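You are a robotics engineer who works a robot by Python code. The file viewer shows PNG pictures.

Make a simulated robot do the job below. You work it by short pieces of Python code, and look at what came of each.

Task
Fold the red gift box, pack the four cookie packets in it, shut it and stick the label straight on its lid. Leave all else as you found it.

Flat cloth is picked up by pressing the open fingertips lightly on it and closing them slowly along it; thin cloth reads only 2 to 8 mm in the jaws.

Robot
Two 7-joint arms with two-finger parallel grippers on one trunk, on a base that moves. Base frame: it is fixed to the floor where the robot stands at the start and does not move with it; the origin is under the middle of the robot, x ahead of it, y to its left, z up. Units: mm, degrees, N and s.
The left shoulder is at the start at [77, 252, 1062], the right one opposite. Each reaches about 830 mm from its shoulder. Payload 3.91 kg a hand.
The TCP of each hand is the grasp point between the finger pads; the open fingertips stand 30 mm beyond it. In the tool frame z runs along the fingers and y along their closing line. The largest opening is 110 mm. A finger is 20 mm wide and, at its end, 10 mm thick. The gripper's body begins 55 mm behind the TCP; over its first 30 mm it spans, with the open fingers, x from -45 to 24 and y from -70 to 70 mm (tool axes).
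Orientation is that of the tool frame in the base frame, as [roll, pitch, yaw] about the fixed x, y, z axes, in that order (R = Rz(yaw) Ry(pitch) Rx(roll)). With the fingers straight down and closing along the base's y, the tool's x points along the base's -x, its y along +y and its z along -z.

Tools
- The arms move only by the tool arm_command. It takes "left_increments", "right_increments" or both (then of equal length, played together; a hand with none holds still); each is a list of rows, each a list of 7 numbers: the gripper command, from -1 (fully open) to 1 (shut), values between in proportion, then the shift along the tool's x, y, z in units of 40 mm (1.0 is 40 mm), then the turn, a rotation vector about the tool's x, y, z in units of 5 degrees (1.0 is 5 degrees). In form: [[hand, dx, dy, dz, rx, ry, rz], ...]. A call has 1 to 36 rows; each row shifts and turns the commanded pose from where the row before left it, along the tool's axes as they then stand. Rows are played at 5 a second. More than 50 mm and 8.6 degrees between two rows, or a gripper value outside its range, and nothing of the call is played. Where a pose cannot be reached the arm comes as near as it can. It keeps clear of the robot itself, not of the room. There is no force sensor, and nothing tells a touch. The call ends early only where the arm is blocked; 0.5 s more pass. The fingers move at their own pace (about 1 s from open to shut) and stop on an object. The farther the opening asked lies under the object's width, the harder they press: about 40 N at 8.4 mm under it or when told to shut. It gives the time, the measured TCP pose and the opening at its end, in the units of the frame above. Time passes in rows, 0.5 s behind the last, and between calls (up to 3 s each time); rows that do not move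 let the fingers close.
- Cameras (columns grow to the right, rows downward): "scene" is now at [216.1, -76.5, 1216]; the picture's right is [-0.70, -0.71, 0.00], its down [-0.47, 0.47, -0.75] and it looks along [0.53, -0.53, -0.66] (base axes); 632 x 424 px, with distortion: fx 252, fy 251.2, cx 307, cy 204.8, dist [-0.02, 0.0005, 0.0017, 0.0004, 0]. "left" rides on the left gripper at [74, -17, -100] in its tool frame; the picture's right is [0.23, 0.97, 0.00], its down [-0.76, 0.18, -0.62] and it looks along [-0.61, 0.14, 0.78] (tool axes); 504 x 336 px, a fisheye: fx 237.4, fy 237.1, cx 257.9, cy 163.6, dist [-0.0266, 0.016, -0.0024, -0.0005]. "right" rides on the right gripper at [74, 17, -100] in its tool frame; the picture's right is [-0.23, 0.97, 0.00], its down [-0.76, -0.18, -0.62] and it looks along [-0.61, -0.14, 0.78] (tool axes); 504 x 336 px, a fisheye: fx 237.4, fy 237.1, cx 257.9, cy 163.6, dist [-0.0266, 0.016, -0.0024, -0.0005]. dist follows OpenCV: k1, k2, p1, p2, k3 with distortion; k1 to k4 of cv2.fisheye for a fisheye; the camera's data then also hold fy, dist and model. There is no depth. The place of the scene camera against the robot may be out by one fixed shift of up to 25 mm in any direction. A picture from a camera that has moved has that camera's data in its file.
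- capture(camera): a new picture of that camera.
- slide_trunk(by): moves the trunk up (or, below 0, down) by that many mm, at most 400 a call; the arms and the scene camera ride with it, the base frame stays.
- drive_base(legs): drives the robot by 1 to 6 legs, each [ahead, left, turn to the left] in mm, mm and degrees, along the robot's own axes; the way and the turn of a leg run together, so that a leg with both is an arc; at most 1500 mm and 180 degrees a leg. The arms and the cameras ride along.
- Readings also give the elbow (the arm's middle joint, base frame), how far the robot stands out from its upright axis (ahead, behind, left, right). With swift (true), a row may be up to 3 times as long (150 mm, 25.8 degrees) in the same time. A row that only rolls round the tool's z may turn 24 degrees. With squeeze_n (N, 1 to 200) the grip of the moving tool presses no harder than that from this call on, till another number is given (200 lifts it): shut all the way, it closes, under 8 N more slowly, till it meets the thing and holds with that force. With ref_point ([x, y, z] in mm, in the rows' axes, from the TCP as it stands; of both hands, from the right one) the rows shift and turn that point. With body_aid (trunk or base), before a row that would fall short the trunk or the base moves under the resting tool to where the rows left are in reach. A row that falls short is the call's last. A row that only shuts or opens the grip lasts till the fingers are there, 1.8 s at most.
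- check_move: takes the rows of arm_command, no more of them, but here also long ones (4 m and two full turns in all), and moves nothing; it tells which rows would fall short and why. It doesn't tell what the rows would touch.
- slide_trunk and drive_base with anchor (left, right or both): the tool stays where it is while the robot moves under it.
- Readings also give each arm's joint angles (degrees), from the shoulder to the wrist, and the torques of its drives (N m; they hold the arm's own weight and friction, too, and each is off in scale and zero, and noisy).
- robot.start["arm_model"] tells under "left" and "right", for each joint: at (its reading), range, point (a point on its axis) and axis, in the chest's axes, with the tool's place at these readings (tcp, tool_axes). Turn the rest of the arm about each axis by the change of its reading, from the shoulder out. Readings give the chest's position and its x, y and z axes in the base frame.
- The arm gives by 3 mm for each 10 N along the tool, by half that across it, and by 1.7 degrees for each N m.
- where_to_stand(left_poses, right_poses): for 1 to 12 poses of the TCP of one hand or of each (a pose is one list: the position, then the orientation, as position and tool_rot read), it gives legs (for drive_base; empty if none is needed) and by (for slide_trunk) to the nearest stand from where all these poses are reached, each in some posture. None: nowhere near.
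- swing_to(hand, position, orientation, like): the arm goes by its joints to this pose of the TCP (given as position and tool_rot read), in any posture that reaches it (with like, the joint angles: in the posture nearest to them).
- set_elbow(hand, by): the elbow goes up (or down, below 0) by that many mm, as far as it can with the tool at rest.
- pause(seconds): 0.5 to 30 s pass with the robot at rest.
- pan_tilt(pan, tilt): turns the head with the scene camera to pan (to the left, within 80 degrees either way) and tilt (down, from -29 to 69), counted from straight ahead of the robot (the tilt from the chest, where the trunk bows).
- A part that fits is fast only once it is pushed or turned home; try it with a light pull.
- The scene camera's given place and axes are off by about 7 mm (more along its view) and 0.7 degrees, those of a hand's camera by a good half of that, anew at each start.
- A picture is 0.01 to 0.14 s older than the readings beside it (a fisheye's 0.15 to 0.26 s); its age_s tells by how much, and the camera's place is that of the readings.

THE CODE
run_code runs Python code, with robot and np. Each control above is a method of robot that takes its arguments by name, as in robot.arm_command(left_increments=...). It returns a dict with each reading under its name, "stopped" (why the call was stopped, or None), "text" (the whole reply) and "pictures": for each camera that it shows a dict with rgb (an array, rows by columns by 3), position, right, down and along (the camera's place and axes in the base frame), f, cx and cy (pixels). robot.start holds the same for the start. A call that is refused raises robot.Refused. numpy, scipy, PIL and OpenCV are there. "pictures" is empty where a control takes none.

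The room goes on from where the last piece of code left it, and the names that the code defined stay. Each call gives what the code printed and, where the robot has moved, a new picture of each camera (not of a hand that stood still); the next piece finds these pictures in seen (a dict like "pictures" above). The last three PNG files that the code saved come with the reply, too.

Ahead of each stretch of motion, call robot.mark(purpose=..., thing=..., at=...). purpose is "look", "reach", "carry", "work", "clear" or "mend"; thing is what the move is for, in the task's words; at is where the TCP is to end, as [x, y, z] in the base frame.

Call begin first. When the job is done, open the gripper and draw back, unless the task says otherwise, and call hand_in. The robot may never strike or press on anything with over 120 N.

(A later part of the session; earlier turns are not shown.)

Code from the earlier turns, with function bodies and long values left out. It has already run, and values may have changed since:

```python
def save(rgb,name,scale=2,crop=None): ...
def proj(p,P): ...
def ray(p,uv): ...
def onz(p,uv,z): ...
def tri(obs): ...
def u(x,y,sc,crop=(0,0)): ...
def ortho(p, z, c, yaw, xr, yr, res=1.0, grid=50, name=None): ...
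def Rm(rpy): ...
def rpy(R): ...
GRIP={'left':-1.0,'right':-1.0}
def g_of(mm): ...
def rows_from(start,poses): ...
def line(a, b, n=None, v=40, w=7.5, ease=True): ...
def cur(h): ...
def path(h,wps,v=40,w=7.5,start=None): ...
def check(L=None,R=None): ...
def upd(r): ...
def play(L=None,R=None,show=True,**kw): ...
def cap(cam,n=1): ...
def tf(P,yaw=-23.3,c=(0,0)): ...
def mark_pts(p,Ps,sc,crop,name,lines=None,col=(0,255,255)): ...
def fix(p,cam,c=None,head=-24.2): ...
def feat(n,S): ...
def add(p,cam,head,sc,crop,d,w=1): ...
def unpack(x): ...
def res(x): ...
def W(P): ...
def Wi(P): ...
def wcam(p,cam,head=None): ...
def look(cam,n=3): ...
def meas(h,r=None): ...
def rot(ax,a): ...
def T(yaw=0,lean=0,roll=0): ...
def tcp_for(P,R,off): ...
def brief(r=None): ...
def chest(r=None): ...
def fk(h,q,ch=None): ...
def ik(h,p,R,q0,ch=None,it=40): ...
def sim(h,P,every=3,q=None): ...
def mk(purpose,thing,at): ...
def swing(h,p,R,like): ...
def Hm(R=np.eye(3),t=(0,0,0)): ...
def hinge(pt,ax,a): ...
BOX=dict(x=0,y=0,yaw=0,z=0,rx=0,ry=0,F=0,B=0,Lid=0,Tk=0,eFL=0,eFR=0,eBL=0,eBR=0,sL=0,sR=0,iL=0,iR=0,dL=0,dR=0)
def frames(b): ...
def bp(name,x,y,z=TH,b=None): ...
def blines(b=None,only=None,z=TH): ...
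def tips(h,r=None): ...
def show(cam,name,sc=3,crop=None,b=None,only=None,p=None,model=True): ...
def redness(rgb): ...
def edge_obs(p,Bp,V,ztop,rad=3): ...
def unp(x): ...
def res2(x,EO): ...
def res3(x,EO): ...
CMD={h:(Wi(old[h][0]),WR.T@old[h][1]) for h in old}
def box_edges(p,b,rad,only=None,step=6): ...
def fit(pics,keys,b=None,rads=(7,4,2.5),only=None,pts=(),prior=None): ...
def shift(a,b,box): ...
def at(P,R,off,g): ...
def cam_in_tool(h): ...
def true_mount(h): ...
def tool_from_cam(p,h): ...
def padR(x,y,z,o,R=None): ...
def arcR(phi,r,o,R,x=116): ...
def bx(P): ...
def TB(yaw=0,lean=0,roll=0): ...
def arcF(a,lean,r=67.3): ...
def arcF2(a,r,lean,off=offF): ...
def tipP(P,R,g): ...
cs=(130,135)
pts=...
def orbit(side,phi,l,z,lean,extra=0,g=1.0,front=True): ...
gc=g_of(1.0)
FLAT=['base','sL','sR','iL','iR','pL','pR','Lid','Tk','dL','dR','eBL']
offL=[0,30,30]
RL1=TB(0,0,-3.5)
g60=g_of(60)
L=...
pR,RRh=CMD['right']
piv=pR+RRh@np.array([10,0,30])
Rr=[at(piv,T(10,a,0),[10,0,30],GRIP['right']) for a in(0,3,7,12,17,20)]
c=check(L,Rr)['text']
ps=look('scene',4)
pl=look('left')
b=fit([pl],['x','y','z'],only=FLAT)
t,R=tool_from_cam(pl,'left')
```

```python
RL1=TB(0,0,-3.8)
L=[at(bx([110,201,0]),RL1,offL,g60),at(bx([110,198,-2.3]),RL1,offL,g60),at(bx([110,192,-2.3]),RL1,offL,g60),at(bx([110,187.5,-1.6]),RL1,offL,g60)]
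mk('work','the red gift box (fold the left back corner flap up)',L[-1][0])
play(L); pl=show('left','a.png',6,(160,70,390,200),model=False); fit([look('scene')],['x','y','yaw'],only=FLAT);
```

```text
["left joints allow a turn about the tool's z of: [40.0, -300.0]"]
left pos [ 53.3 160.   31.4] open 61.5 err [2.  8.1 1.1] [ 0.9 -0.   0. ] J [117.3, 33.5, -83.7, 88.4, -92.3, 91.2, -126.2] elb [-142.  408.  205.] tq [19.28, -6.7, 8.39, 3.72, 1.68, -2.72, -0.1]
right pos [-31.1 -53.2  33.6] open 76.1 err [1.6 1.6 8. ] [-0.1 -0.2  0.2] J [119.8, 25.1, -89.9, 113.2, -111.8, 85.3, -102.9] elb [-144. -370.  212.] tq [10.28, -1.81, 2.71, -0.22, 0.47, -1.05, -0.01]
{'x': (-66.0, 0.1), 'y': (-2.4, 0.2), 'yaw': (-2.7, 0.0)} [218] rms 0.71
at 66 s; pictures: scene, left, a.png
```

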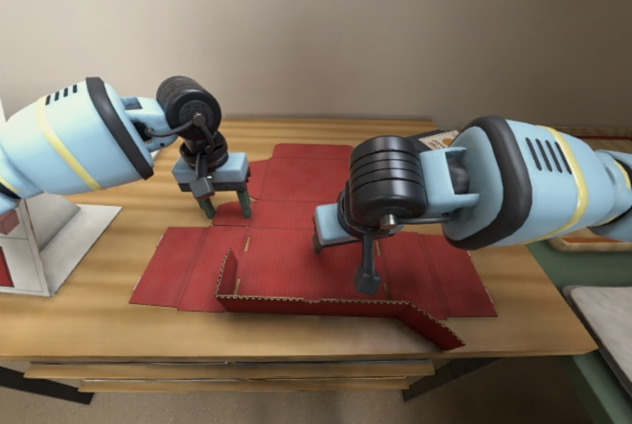

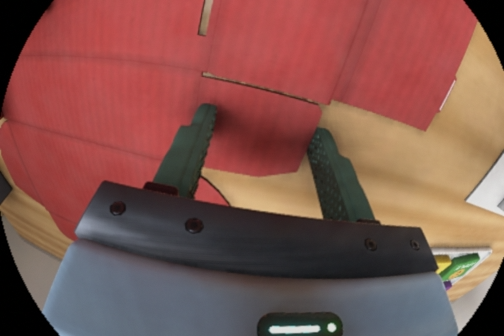

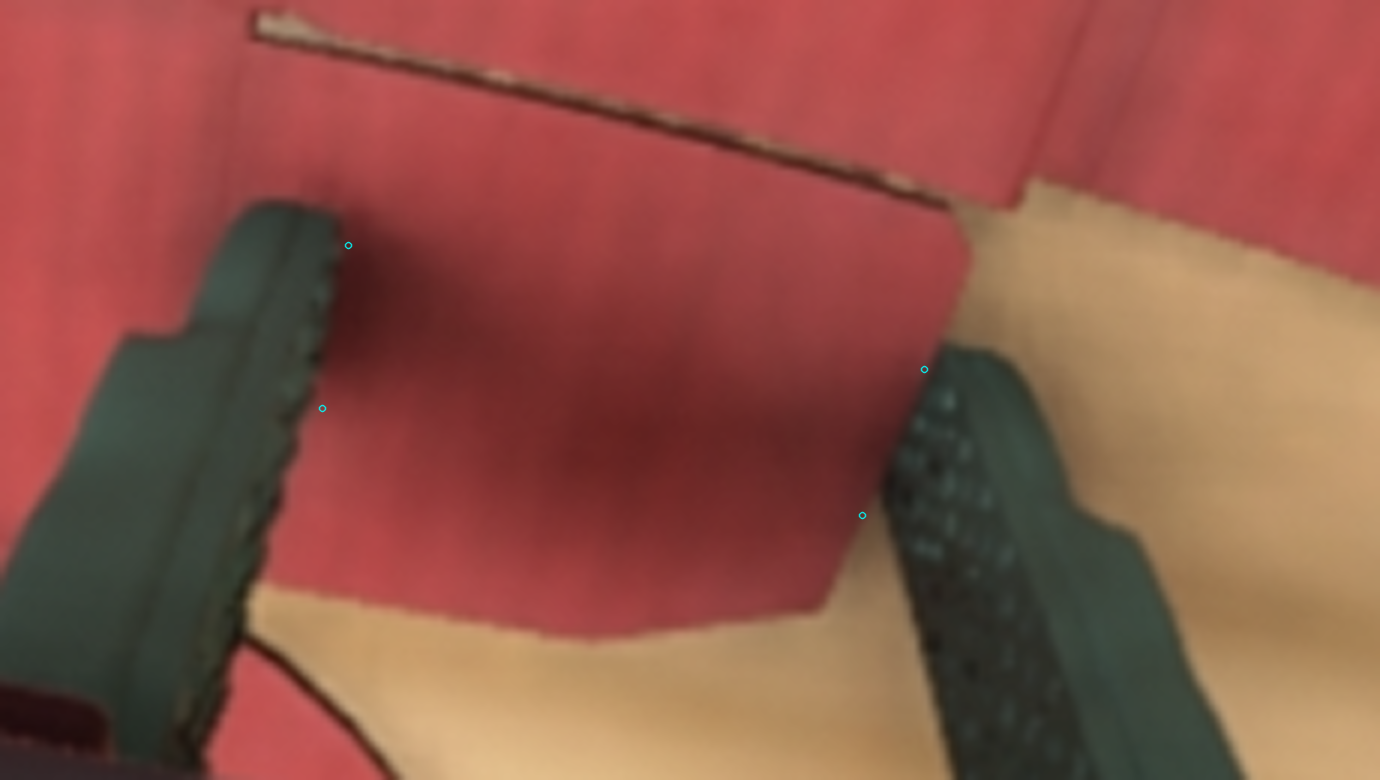

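```python
def arcLe(a,ry=70.0,rz=72.0): return at(bx([110,118.3+ry*np.cos(np.radians(a)),-1.0+rz*np.sin(np.radians(a))]),RL1,offL,g60)
L=[arcLe(a) for a in(1,4,9,16,25,35,46)]
play(L); pl=show('left','a.png',4,(80,0,460,230),b=dict(BOX,eBL=46))
```

```text
["left joints allow a turn about the tool's z of: [40.0, -290.0]"]
left pos [ 51.1 136.1  86.8] open 60.7 err [0.8 4.7 4.1] [ 0.7 -0.2  0.3] J [122.0, 30.1, -81.2, 86.9, -89.0, 96.2, -123.8] elb [-133.  392.  227.] tq [16.81, -3.39, 6.77, 2.34, 1.44, -1.53, -0.02]
right pos [-31.  -53.6  33.6] open 76.1 err [1.7 1.3 8. ] [ 0.1 -0.3 -0. ] J [119.8, 25.0, -90.0, 113.2, -111.9, 85.3, -102.8] elb [-144. -370.  212.] tq [10.48, -1.43, 2.2, -0.14, 0.6, -0.6, -0.04]
at 68 s; pictures: scene, left, a.png
```

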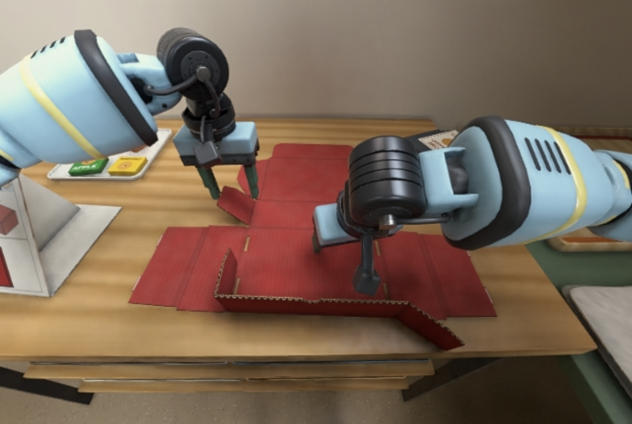

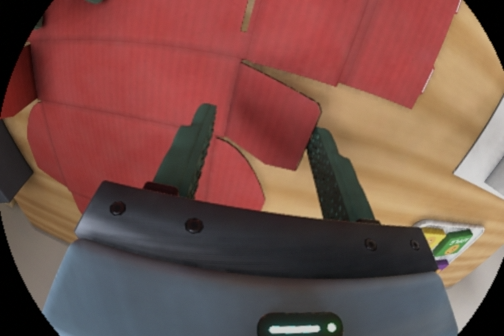

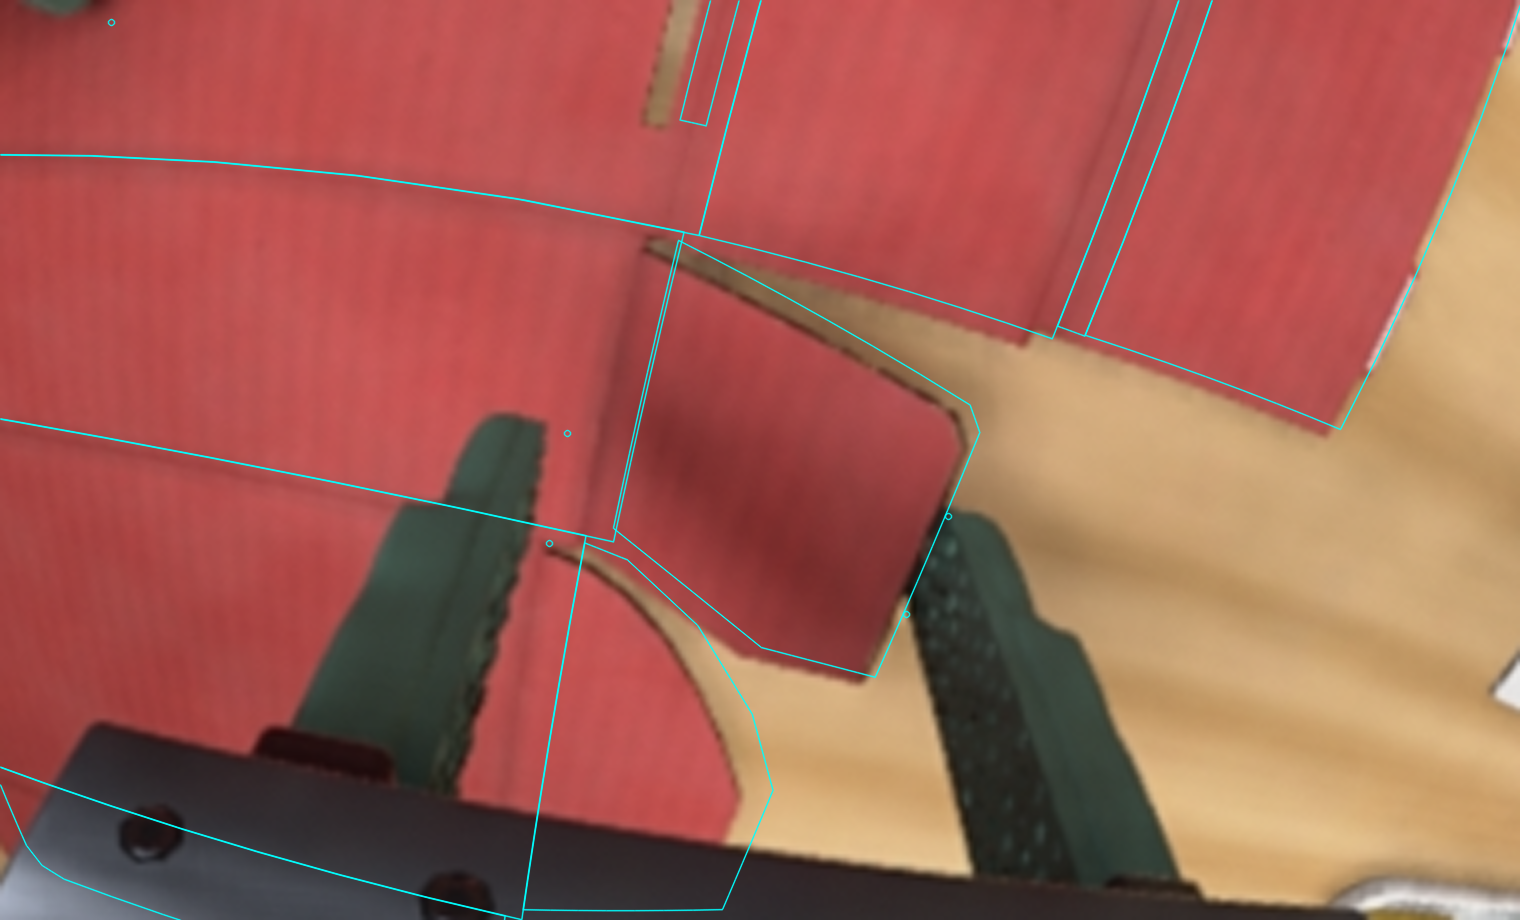

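```python
def arcLe2(a,r,o,yaw,roll,x,dz=0):
    t=np.radians(a); return at(bx([x,119.3+r*np.cos(t)+1.5*np.sin(t),dz+r*np.sin(t)-1.5*np.cos(t)]),TB(yaw,0,roll),[0,o/2,30],g_of(o))
L=[arcLe(a) for a in(59,73,88,103,117)]+[arcLe2(130,60,60,-3,-2,111),arcLe2(143,48,55,-8,-1,113),arcLe2(157,38,50,-13,0,115),arcLe2(168,34,50,-15,0,116),arcLe2(177,34,50,-15,0,116)]
c=check(L)['text']; print(c,L[-1][0]); assert c.startswith('every')
mk('work','the red gift box (fold the left back corner flap flat)',L[-1][0])
play(L); print(np.round(tips('left'),1)); pl=show('left','a.png',4,(80,0,460,230),b=dict(BOX,eBL=174))
```

```text
every row is in reach [46.23 53.82 33.28]
["left joints allow a turn about the tool's z of: [30.0, -310.0]"]
left pos [45.8 55.4 35.7] open 50.8 err [-0.4  1.6  2.4] [ 0.2 -0.1  0.2] J [119.0, 17.6, -85.2, 80.5, -93.6, 93.5, -133.0] elb [-111.  317.  212.] tq [19.11, -1.34, 6.24, 1.11, 0.11, -0.74, -0.1]
right pos [-31.  -53.6  33.6] open 76.1 err [1.7 1.3 8. ] [ 0.1 -0.4 -0. ] J [119.8, 25.0, -90.0, 113.2, -112.0, 85.3, -102.7] elb [-144. -370.  212.] tq [10.19, -0.45, 2.42, -0.29, 0.61, -0.49, 0.02]
[[47.8 28.3  5.6]
 [63.  76.8  5.8]
 [28.7 34.3  5.6]
 [43.9 82.8  5.8]]
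at 70 s; pictures: scene, left, a.png
```

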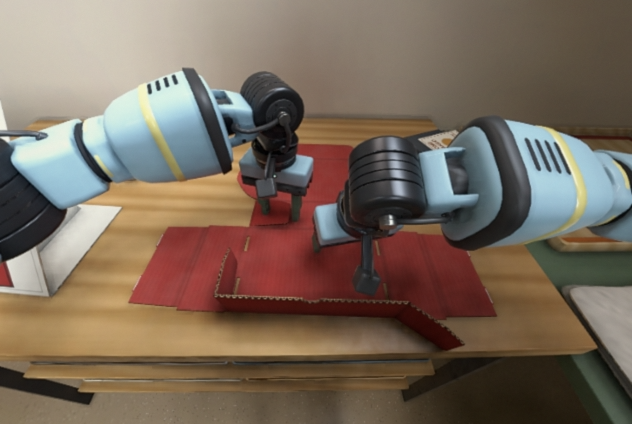

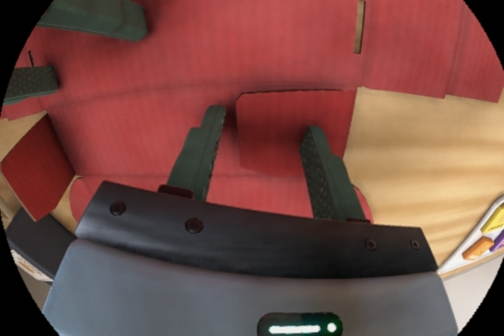

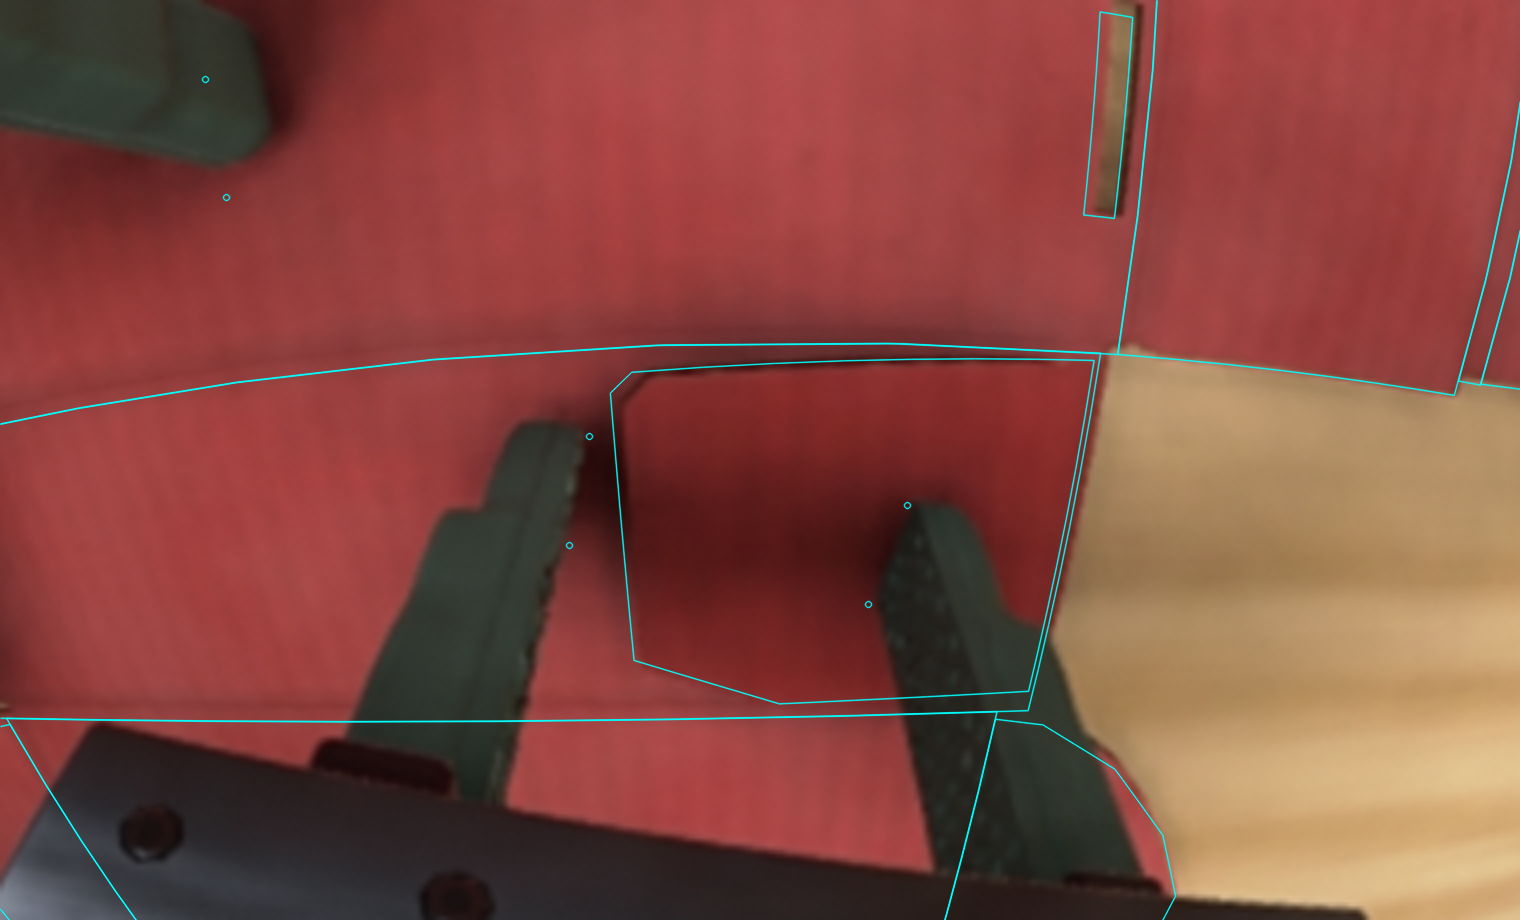

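```python
g90=g_of(90); RLh=TB(0)
L=[cur('left'),cur('left'),cur('left'),arcLe2(160,36,50,-13,0,115),arcLe2(140,38,54,-10,0,108),tipP([85,56,28],TB(-6),g_of(64)),tipP([55,50,24],TB(-3),g_of(78)),tipP([30,46,14],RLh,g90),tipP([25,45,5],RLh,g90),tipP([25,45,-2],RLh,g90),tipP([25,45,-6.5],RLh,g90)]
Rr=path('right',[(CMD['right'][0]+[0,-2,20],None,None,{'n':1}),tipP([10,-72,62],TB(8,12),g_of(55))+({'n':2},),tipP([-45,-112,100],TB(3,4),g_of(25))+({'n':2},),tipP([-112,-142,98],TB(0,0),gc)+({'n':2},),tipP([-140,-146,70],TB(0,0),gc)+({'n':2},),orbit('R',-35,48,17,2,8,gc)+({'n':2},)])
c=check(L,Rr)['text']; print(c); assert c.startswith('every')
mk('reach','the red gift box (right front corner flap)',Rr[-1][0])
play(L,Rr); BOX.update(eBL=87)
ps=look('scene',4); b=fit([ps],['x','y','yaw'],only=FLAT[:-1]); BOX.update(x=b['x'],y=b['y'],yaw=b['yaw'])
show('scene','a.png',4,(130,135,510,365),p=ps); show('right','b.png',3);
```

```text
every row is in reach
["left joints allow a turn about the tool's z of: [70.0, -280.0]", "right joints allow a turn about the tool's z of: [250.0, -90.0]"]
left pos [-38.1  42.2  32.9] open 89.7 err [0.8 0.7 9.4] [-0.  -0.1  0.3] J [116.7, 21.4, -85.2, 100.4, -94.1, 93.8, -102.0] elb [-117.  339.  204.] tq [11.48, -0.9, 2.69, 1.0, 0.15, -0.75, -0.18]
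right pos [-207. -139.   47.] open 0.0 err [ 0.4 -0.2  0. ] [ 0.2  0.1 -0. ] J [118.4, 40.2, -84.9, 142.1, -91.1, 94.0, -77.3] elb [-189. -447.  216.] tq [13.49, -0.28, 6.13, -0.68, 0.03, 0.01, -0.06]
{'x': (-73.2, 0.1), 'y': (-8.3, 0.2), 'yaw': (-1.9, 0.0)} [206] rms 0.74
at 74 s; pictures: scene, right, left, a.png, b.png
```

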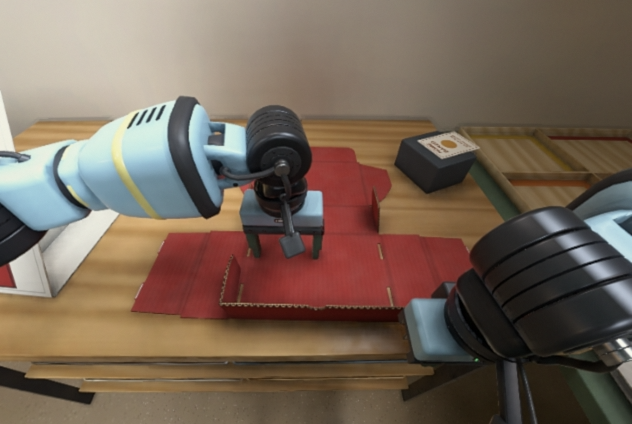

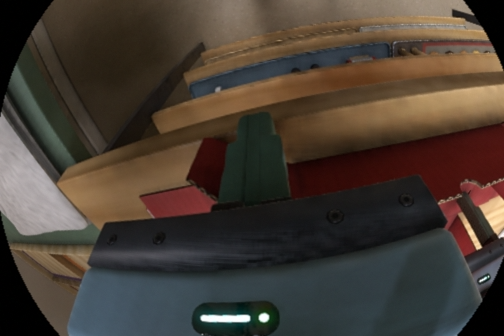

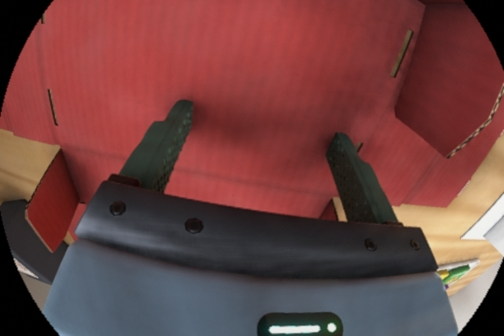

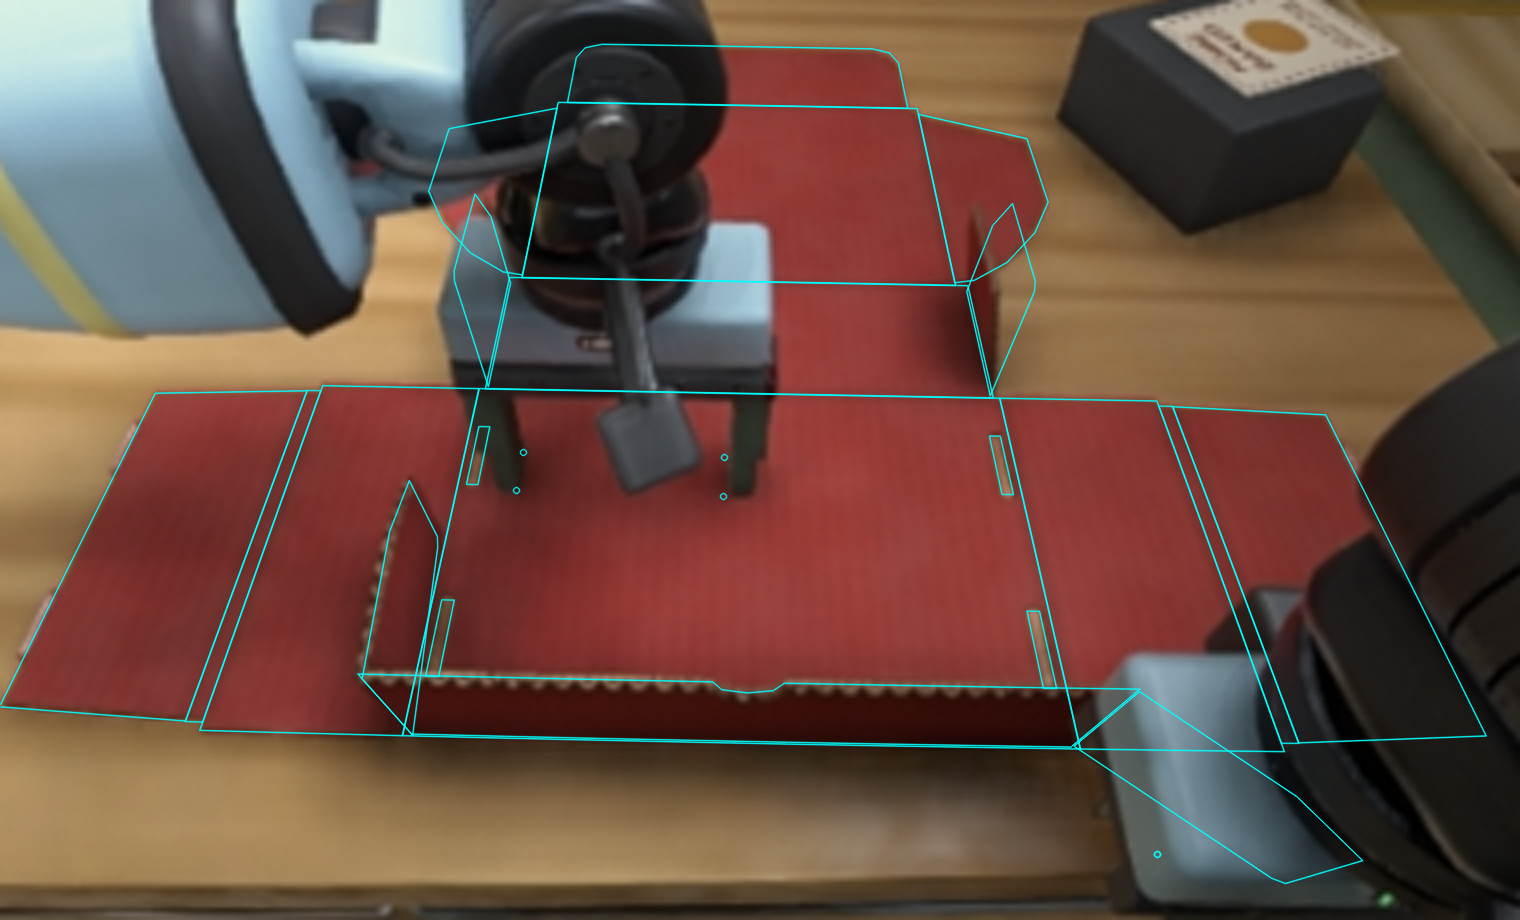

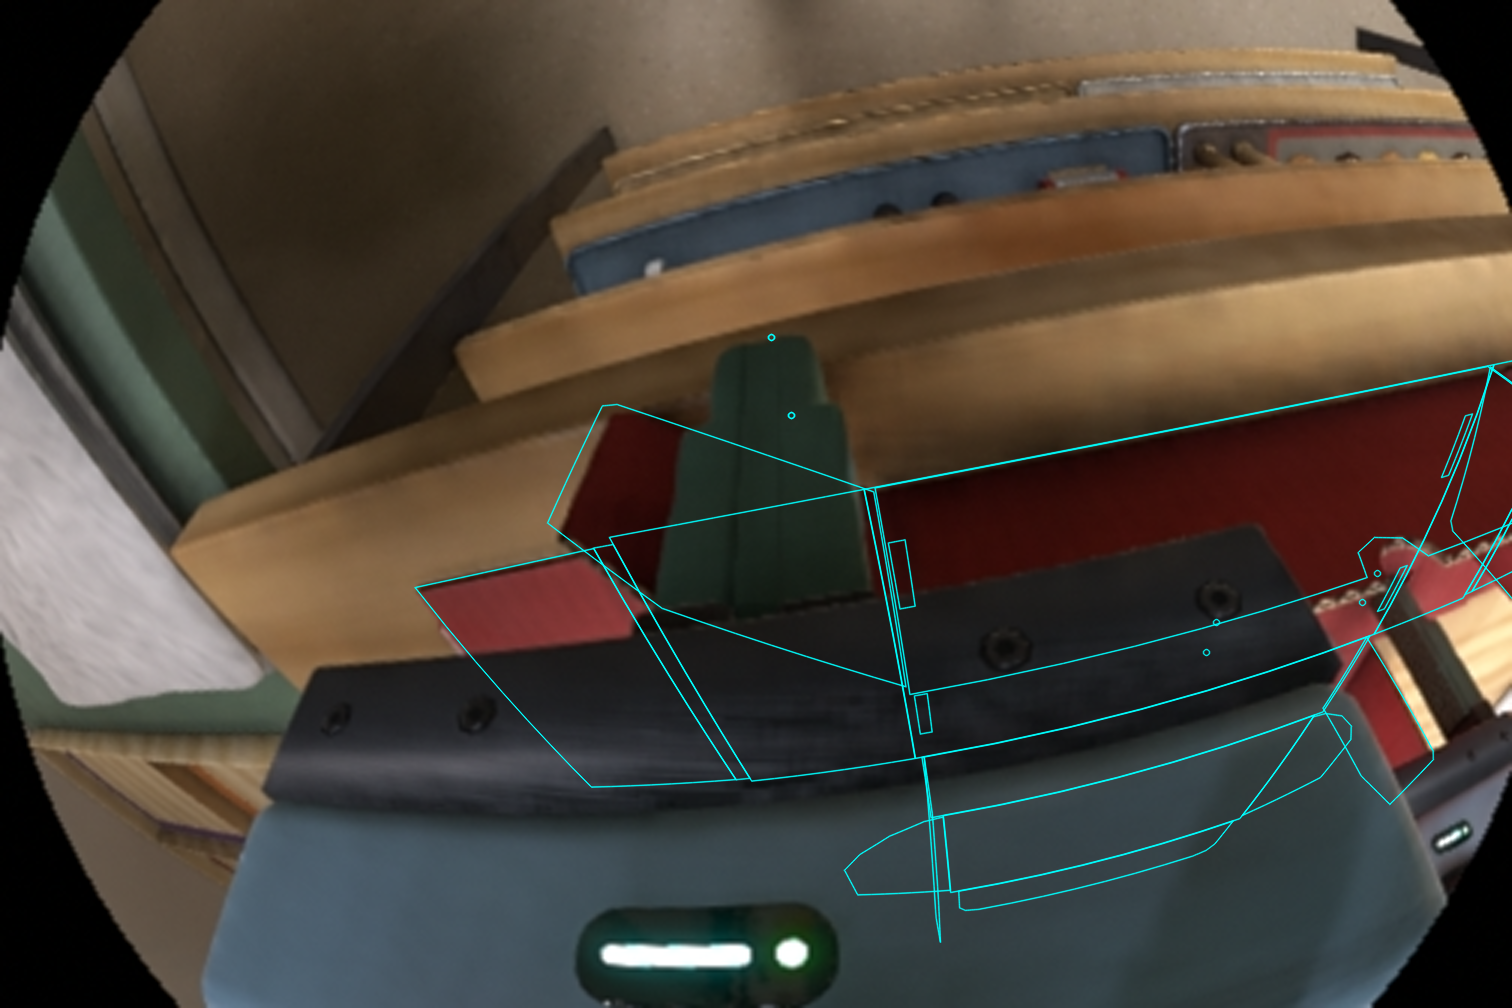

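```python
pl=look('left'); b=fit([ps,pl],['eBR'],b=dict(BOX,eBR=100),only=['eBR'],pts=[(ps,'eBR',(134.6,-195.4),np.array(u(976,206,4,(130,135))))]); BOX['eBR']=b['eBR']
Rr=[orbit('R',a,l,15,le,0,gc) for a,l,le in[(-30,49,2),(-15,49,3),(2,50,5),(24,50,5),(47,50,5),(72,49,3),(98,48,1),(122,46,0),(144,44,0),(162,43,0),(174,43,0),(177,43,0),(177,43,0),(150,45,0),(120,50,0)]]+[orbit('R',95,55,20,0,4,gc),orbit('R',80,58,35,0,14,g_of(10))]
c=check(None,Rr)['text']; print(c,Rr[-1][0]); assert c.startswith('every')
mk('work','the red gift box (fold the right front corner flap in)',Rr[11][0])
play(None,Rr); BOX.update(eFR=87)
ps=look('scene',4); b=fit([ps],['x','y','yaw'],only=FLAT[:-1]); BOX.update(x=b['x'],y=b['y'],yaw=b['yaw'])
show('scene','a.png',4,(130,135,510,365),p=ps); show('right','b.png',3); show('left','c.png',3);
```

```text
{'eBR': (101.9, 0.3)} [13, 11] rms 0.86
every row is in reach [-110.63 -172.2    65.  ]
["right joints allow a turn about the tool's z of: [270.0, -70.0]"]
left pos [-38.1  42.1  32.9] open 89.7 err [0.9 0.6 9.4] [-0.  -0.1  0.3] J [118.1, 21.5, -86.0, 100.6, -93.1, 93.2, -101.8] elb [-118.  343.  205.] tq [11.56, -0.53, 2.89, 1.05, 0.01, -0.72, -0.22]
right pos [-110.7 -169.5   65.8] open 10.2 err [-0.   2.7  0.8] [-0.1  0.   0.2] J [120.6, 43.8, -83.0, 123.8, -87.4, 95.5, -100.1] elb [-200. -463.  224.] tq [14.82, -0.34, 7.04, -0.82, -0.03, 0.04, 0.01]
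{'x': (-74.2, 0.1), 'y': (-8.2, 0.2), 'yaw': (-1.9, 0.0)} [214] rms 1.02
at 78 s; pictures: scene, right, a.png, b.png, c.png
```

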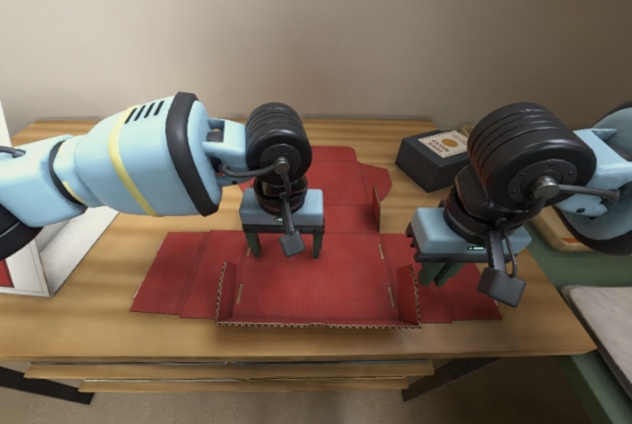

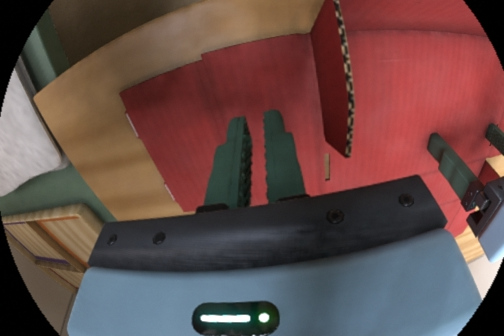

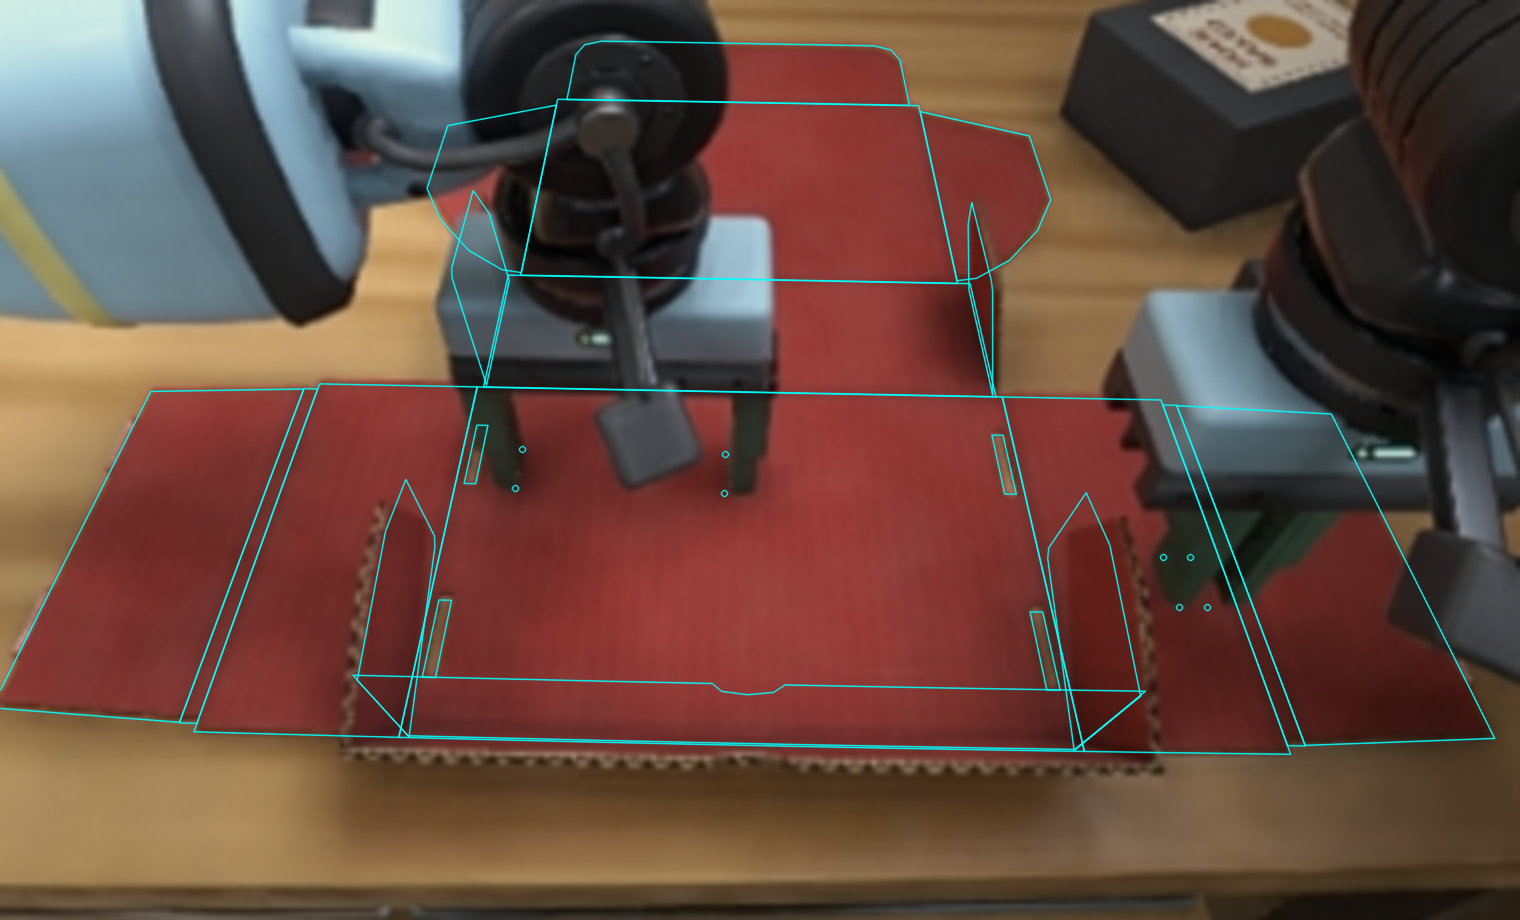

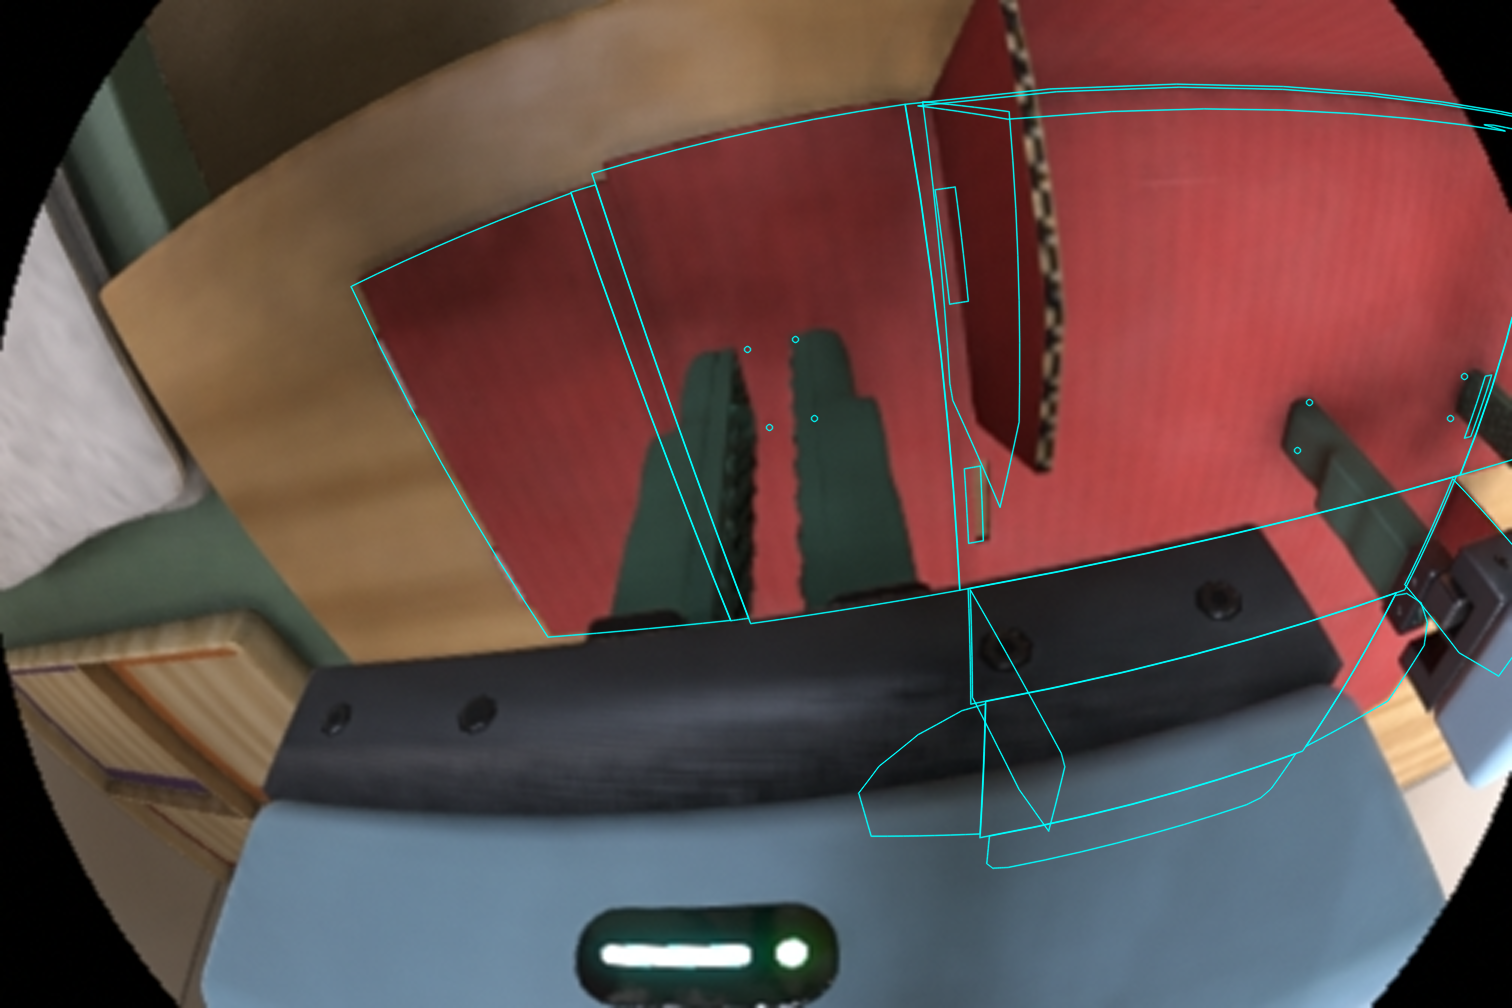

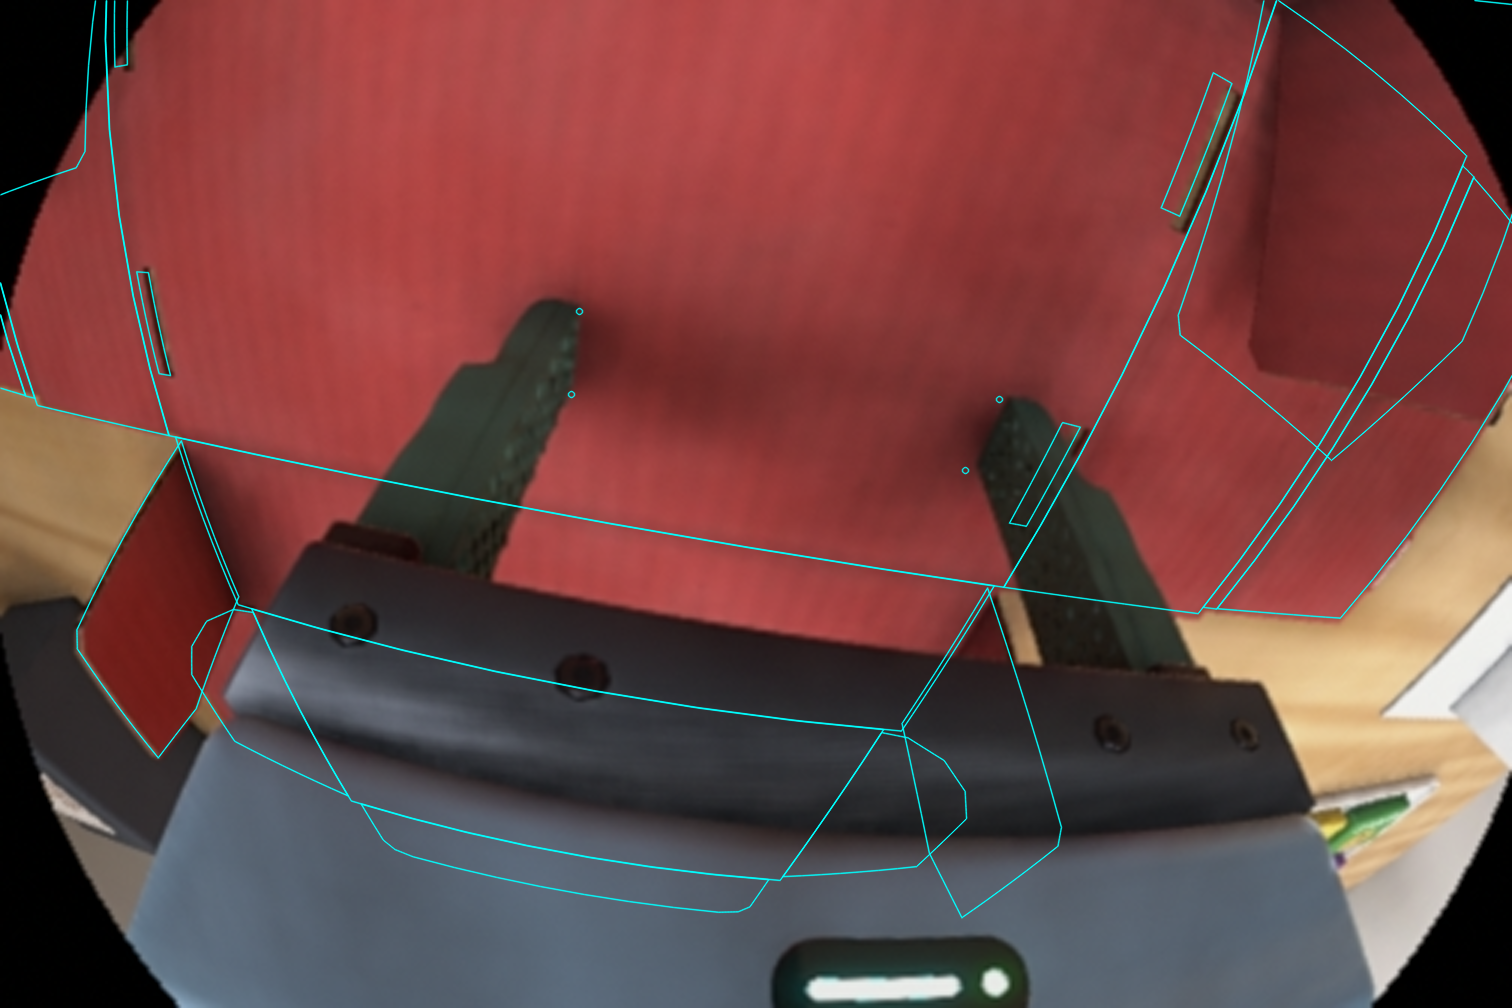

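```python
cs=(130,135)
b=fit([ps],['F','eFL','eFR'],b=dict(BOX,F=65),rads=(0,),pts=[(ps,'F',(-152.6,-120),np.array(u(1161,770,4,cs))),(ps,'F',(-152.6,120),np.array(u(344,752,4,cs))),(ps,'eFR',(-134.6,-195.4),np.array(u(1124,517,4,cs))),(ps,'eFL',(-134.6,195.4),np.array(u(382,504,4,cs)))])
BOX.update(F=b['F'],eFL=b['eFL'],eFR=b['eFR'])
offP=[0,0,18]
def earP(th,lean,g,l=63.,h=42.,y=-119.5):
    t=np.radians(th); return at(bx([80+h*np.cos(t)-l*np.sin(t),y,1+h*np.sin(t)+l*np.cos(t)]),TB(0,lean),offP,g)
g50=g_of(50)
Rr=path('right',[tipP([30,-160,80],TB(0,-4),g_of(30))+({'n':2},),tipP([95,-126,100],TB(0,-13),g50)+({'n':2},),at(bx([128,-115,92]),TB(0,-19),offP,g50)+({'n':1},),earP(0,-20,g50,y=-116)+({'n':2},),earP(0,-20,g_of(24),y=-118)+({'n':1},)])
c=check(None,Rr)['text']; print(c,Rr[-1][0]); assert c.startswith('every')
mk('reach','the red gift box (right back corner flap, to raise the back wall)',Rr[-1][0])
play(None,Rr,squeeze_n=20)
show('right','a.png',4,(60,0,440,230));
```

```text
{'F': (67.1, 0.2), 'eFL': (87.9, 0.3), 'eFR': (85.3, 0.3)} [0] rms 0.77
every row is in reach [  49.95 -130.4    80.91]
["right joints allow a turn about the tool's z of: [320.0, -40.0]"]
left pos [-38.1  42.1  32.9] open 89.9 err [0.9 0.6 9.4] [-0.  -0.1  0.3] J [117.8, 21.5, -86.1, 100.5, -93.3, 93.0, -101.9] elb [-118.  339.  208.] tq [12.63, 0.03, 3.03, 0.46, 0.05, -0.59, -0.21]
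right pos [  49.7 -129.8   80.9] open 29.7 err [-0.3  0.6 -0. ] [-0.1  0.  -0.2] J [126.3, 15.8, -92.6, 60.4, -71.2, 104.9, -133.1] elb [-130. -318.  252.] tq [21.94, 0.04, 6.7, -1.0, 0.21, 0.27, -0.01]
at 80 s; pictures: scene, right, a.png
```

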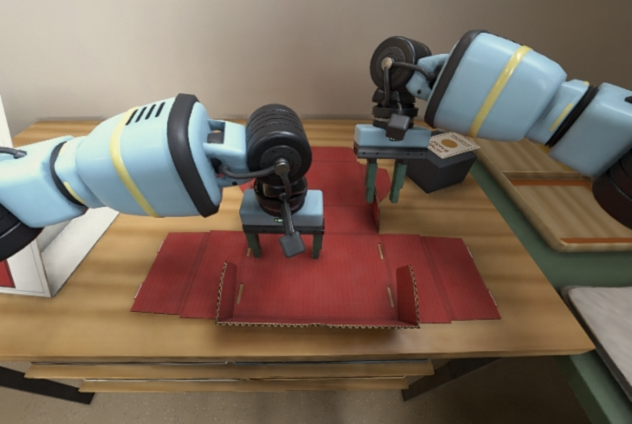

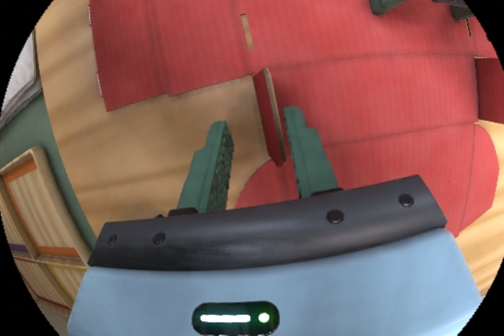

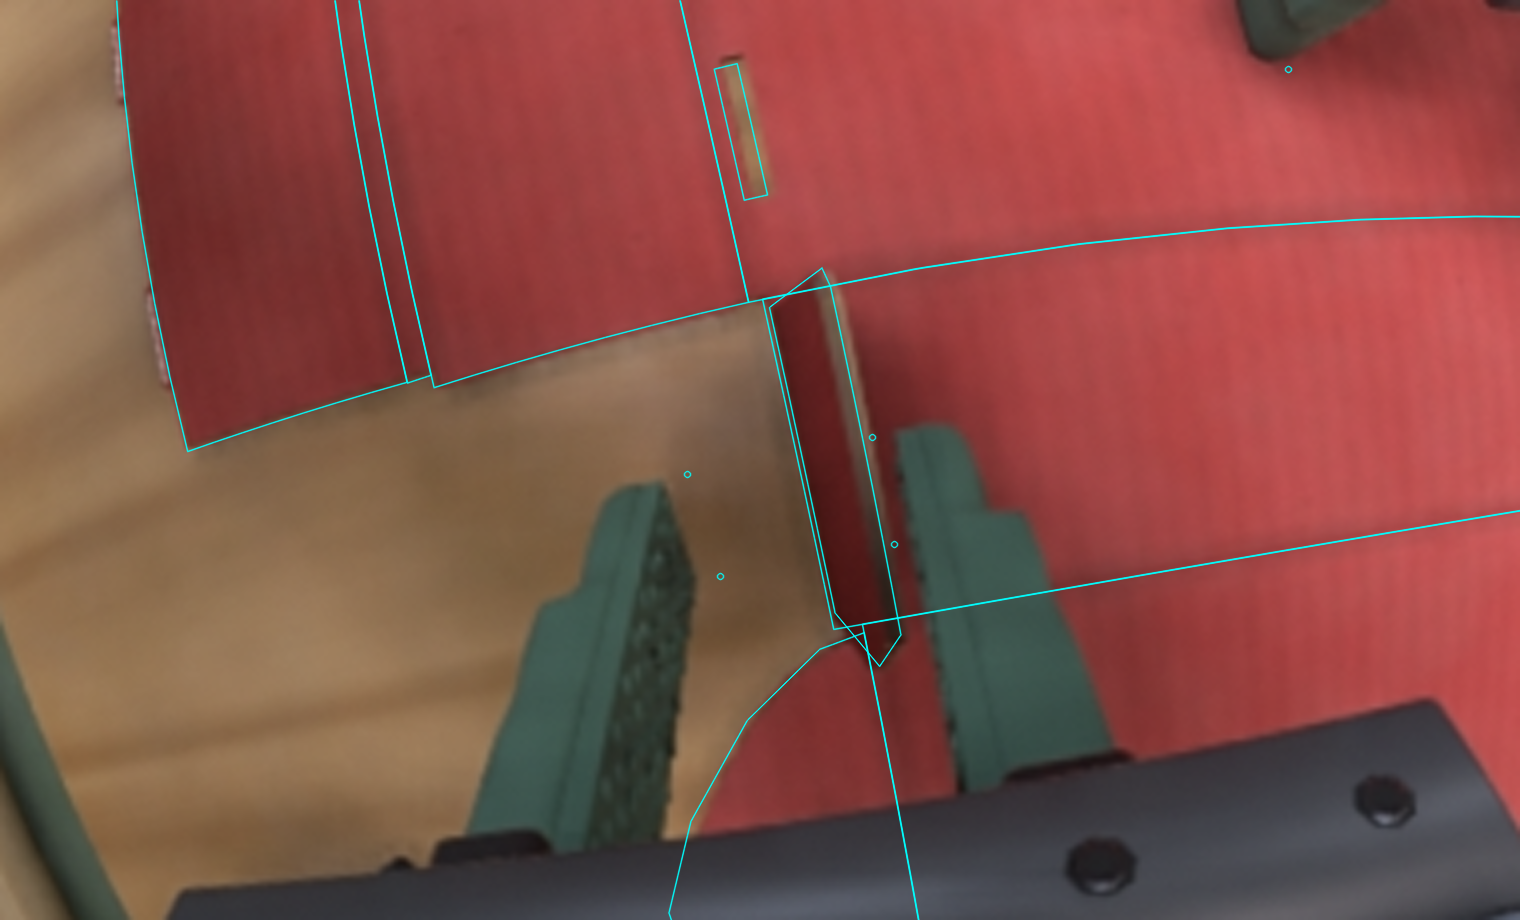

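```python
Rr=[earP(0,-20,1.0),earP(0,-20,1.0),earP(0,-20,1.0)]+[earP(th,-20+42*th/88,1.0) for th in(4,11,20,30,40,50)]
c=check(None,Rr)['text']; print(c); assert c.startswith('every')
mk('work','the red gift box (raise the back wall)',Rr[-1][0])
play(None,Rr,squeeze_n=20); BOX.update(B=50,eBR=90,eBL=88)
show('right','a.png',3); ps=show('scene','b.png',3,(130,60,510,345));
```

```text
every row is in reach
["right joints allow a turn about the tool's z of: [280.0, -60.0]"]
left pos [-39.9  42.3  31.1] open 89.9 err [-0.9  0.8  7.6] [ 0.   0.2 -0.4] J [118.2, 21.5, -85.8, 100.8, -92.7, 93.4, -102.2] elb [-116.  341.  207.] tq [12.58, 0.62, 3.0, -1.31, -1.12, -0.59, 0.04]
right pos [ -18.3 -131.2   94.3] open 3.3 err [ 2.4 -1.6  2.7] [ 0.  -1.2 -1. ] J [133.1, 32.2, -93.9, 104.3, -85.3, 88.1, -107.0] elb [-168. -407.  278.] tq [14.75, -3.15, 6.69, 1.5, 2.2, 0.07, -0.51]
at 82 s; pictures: scene, right, a.png, b.png
```

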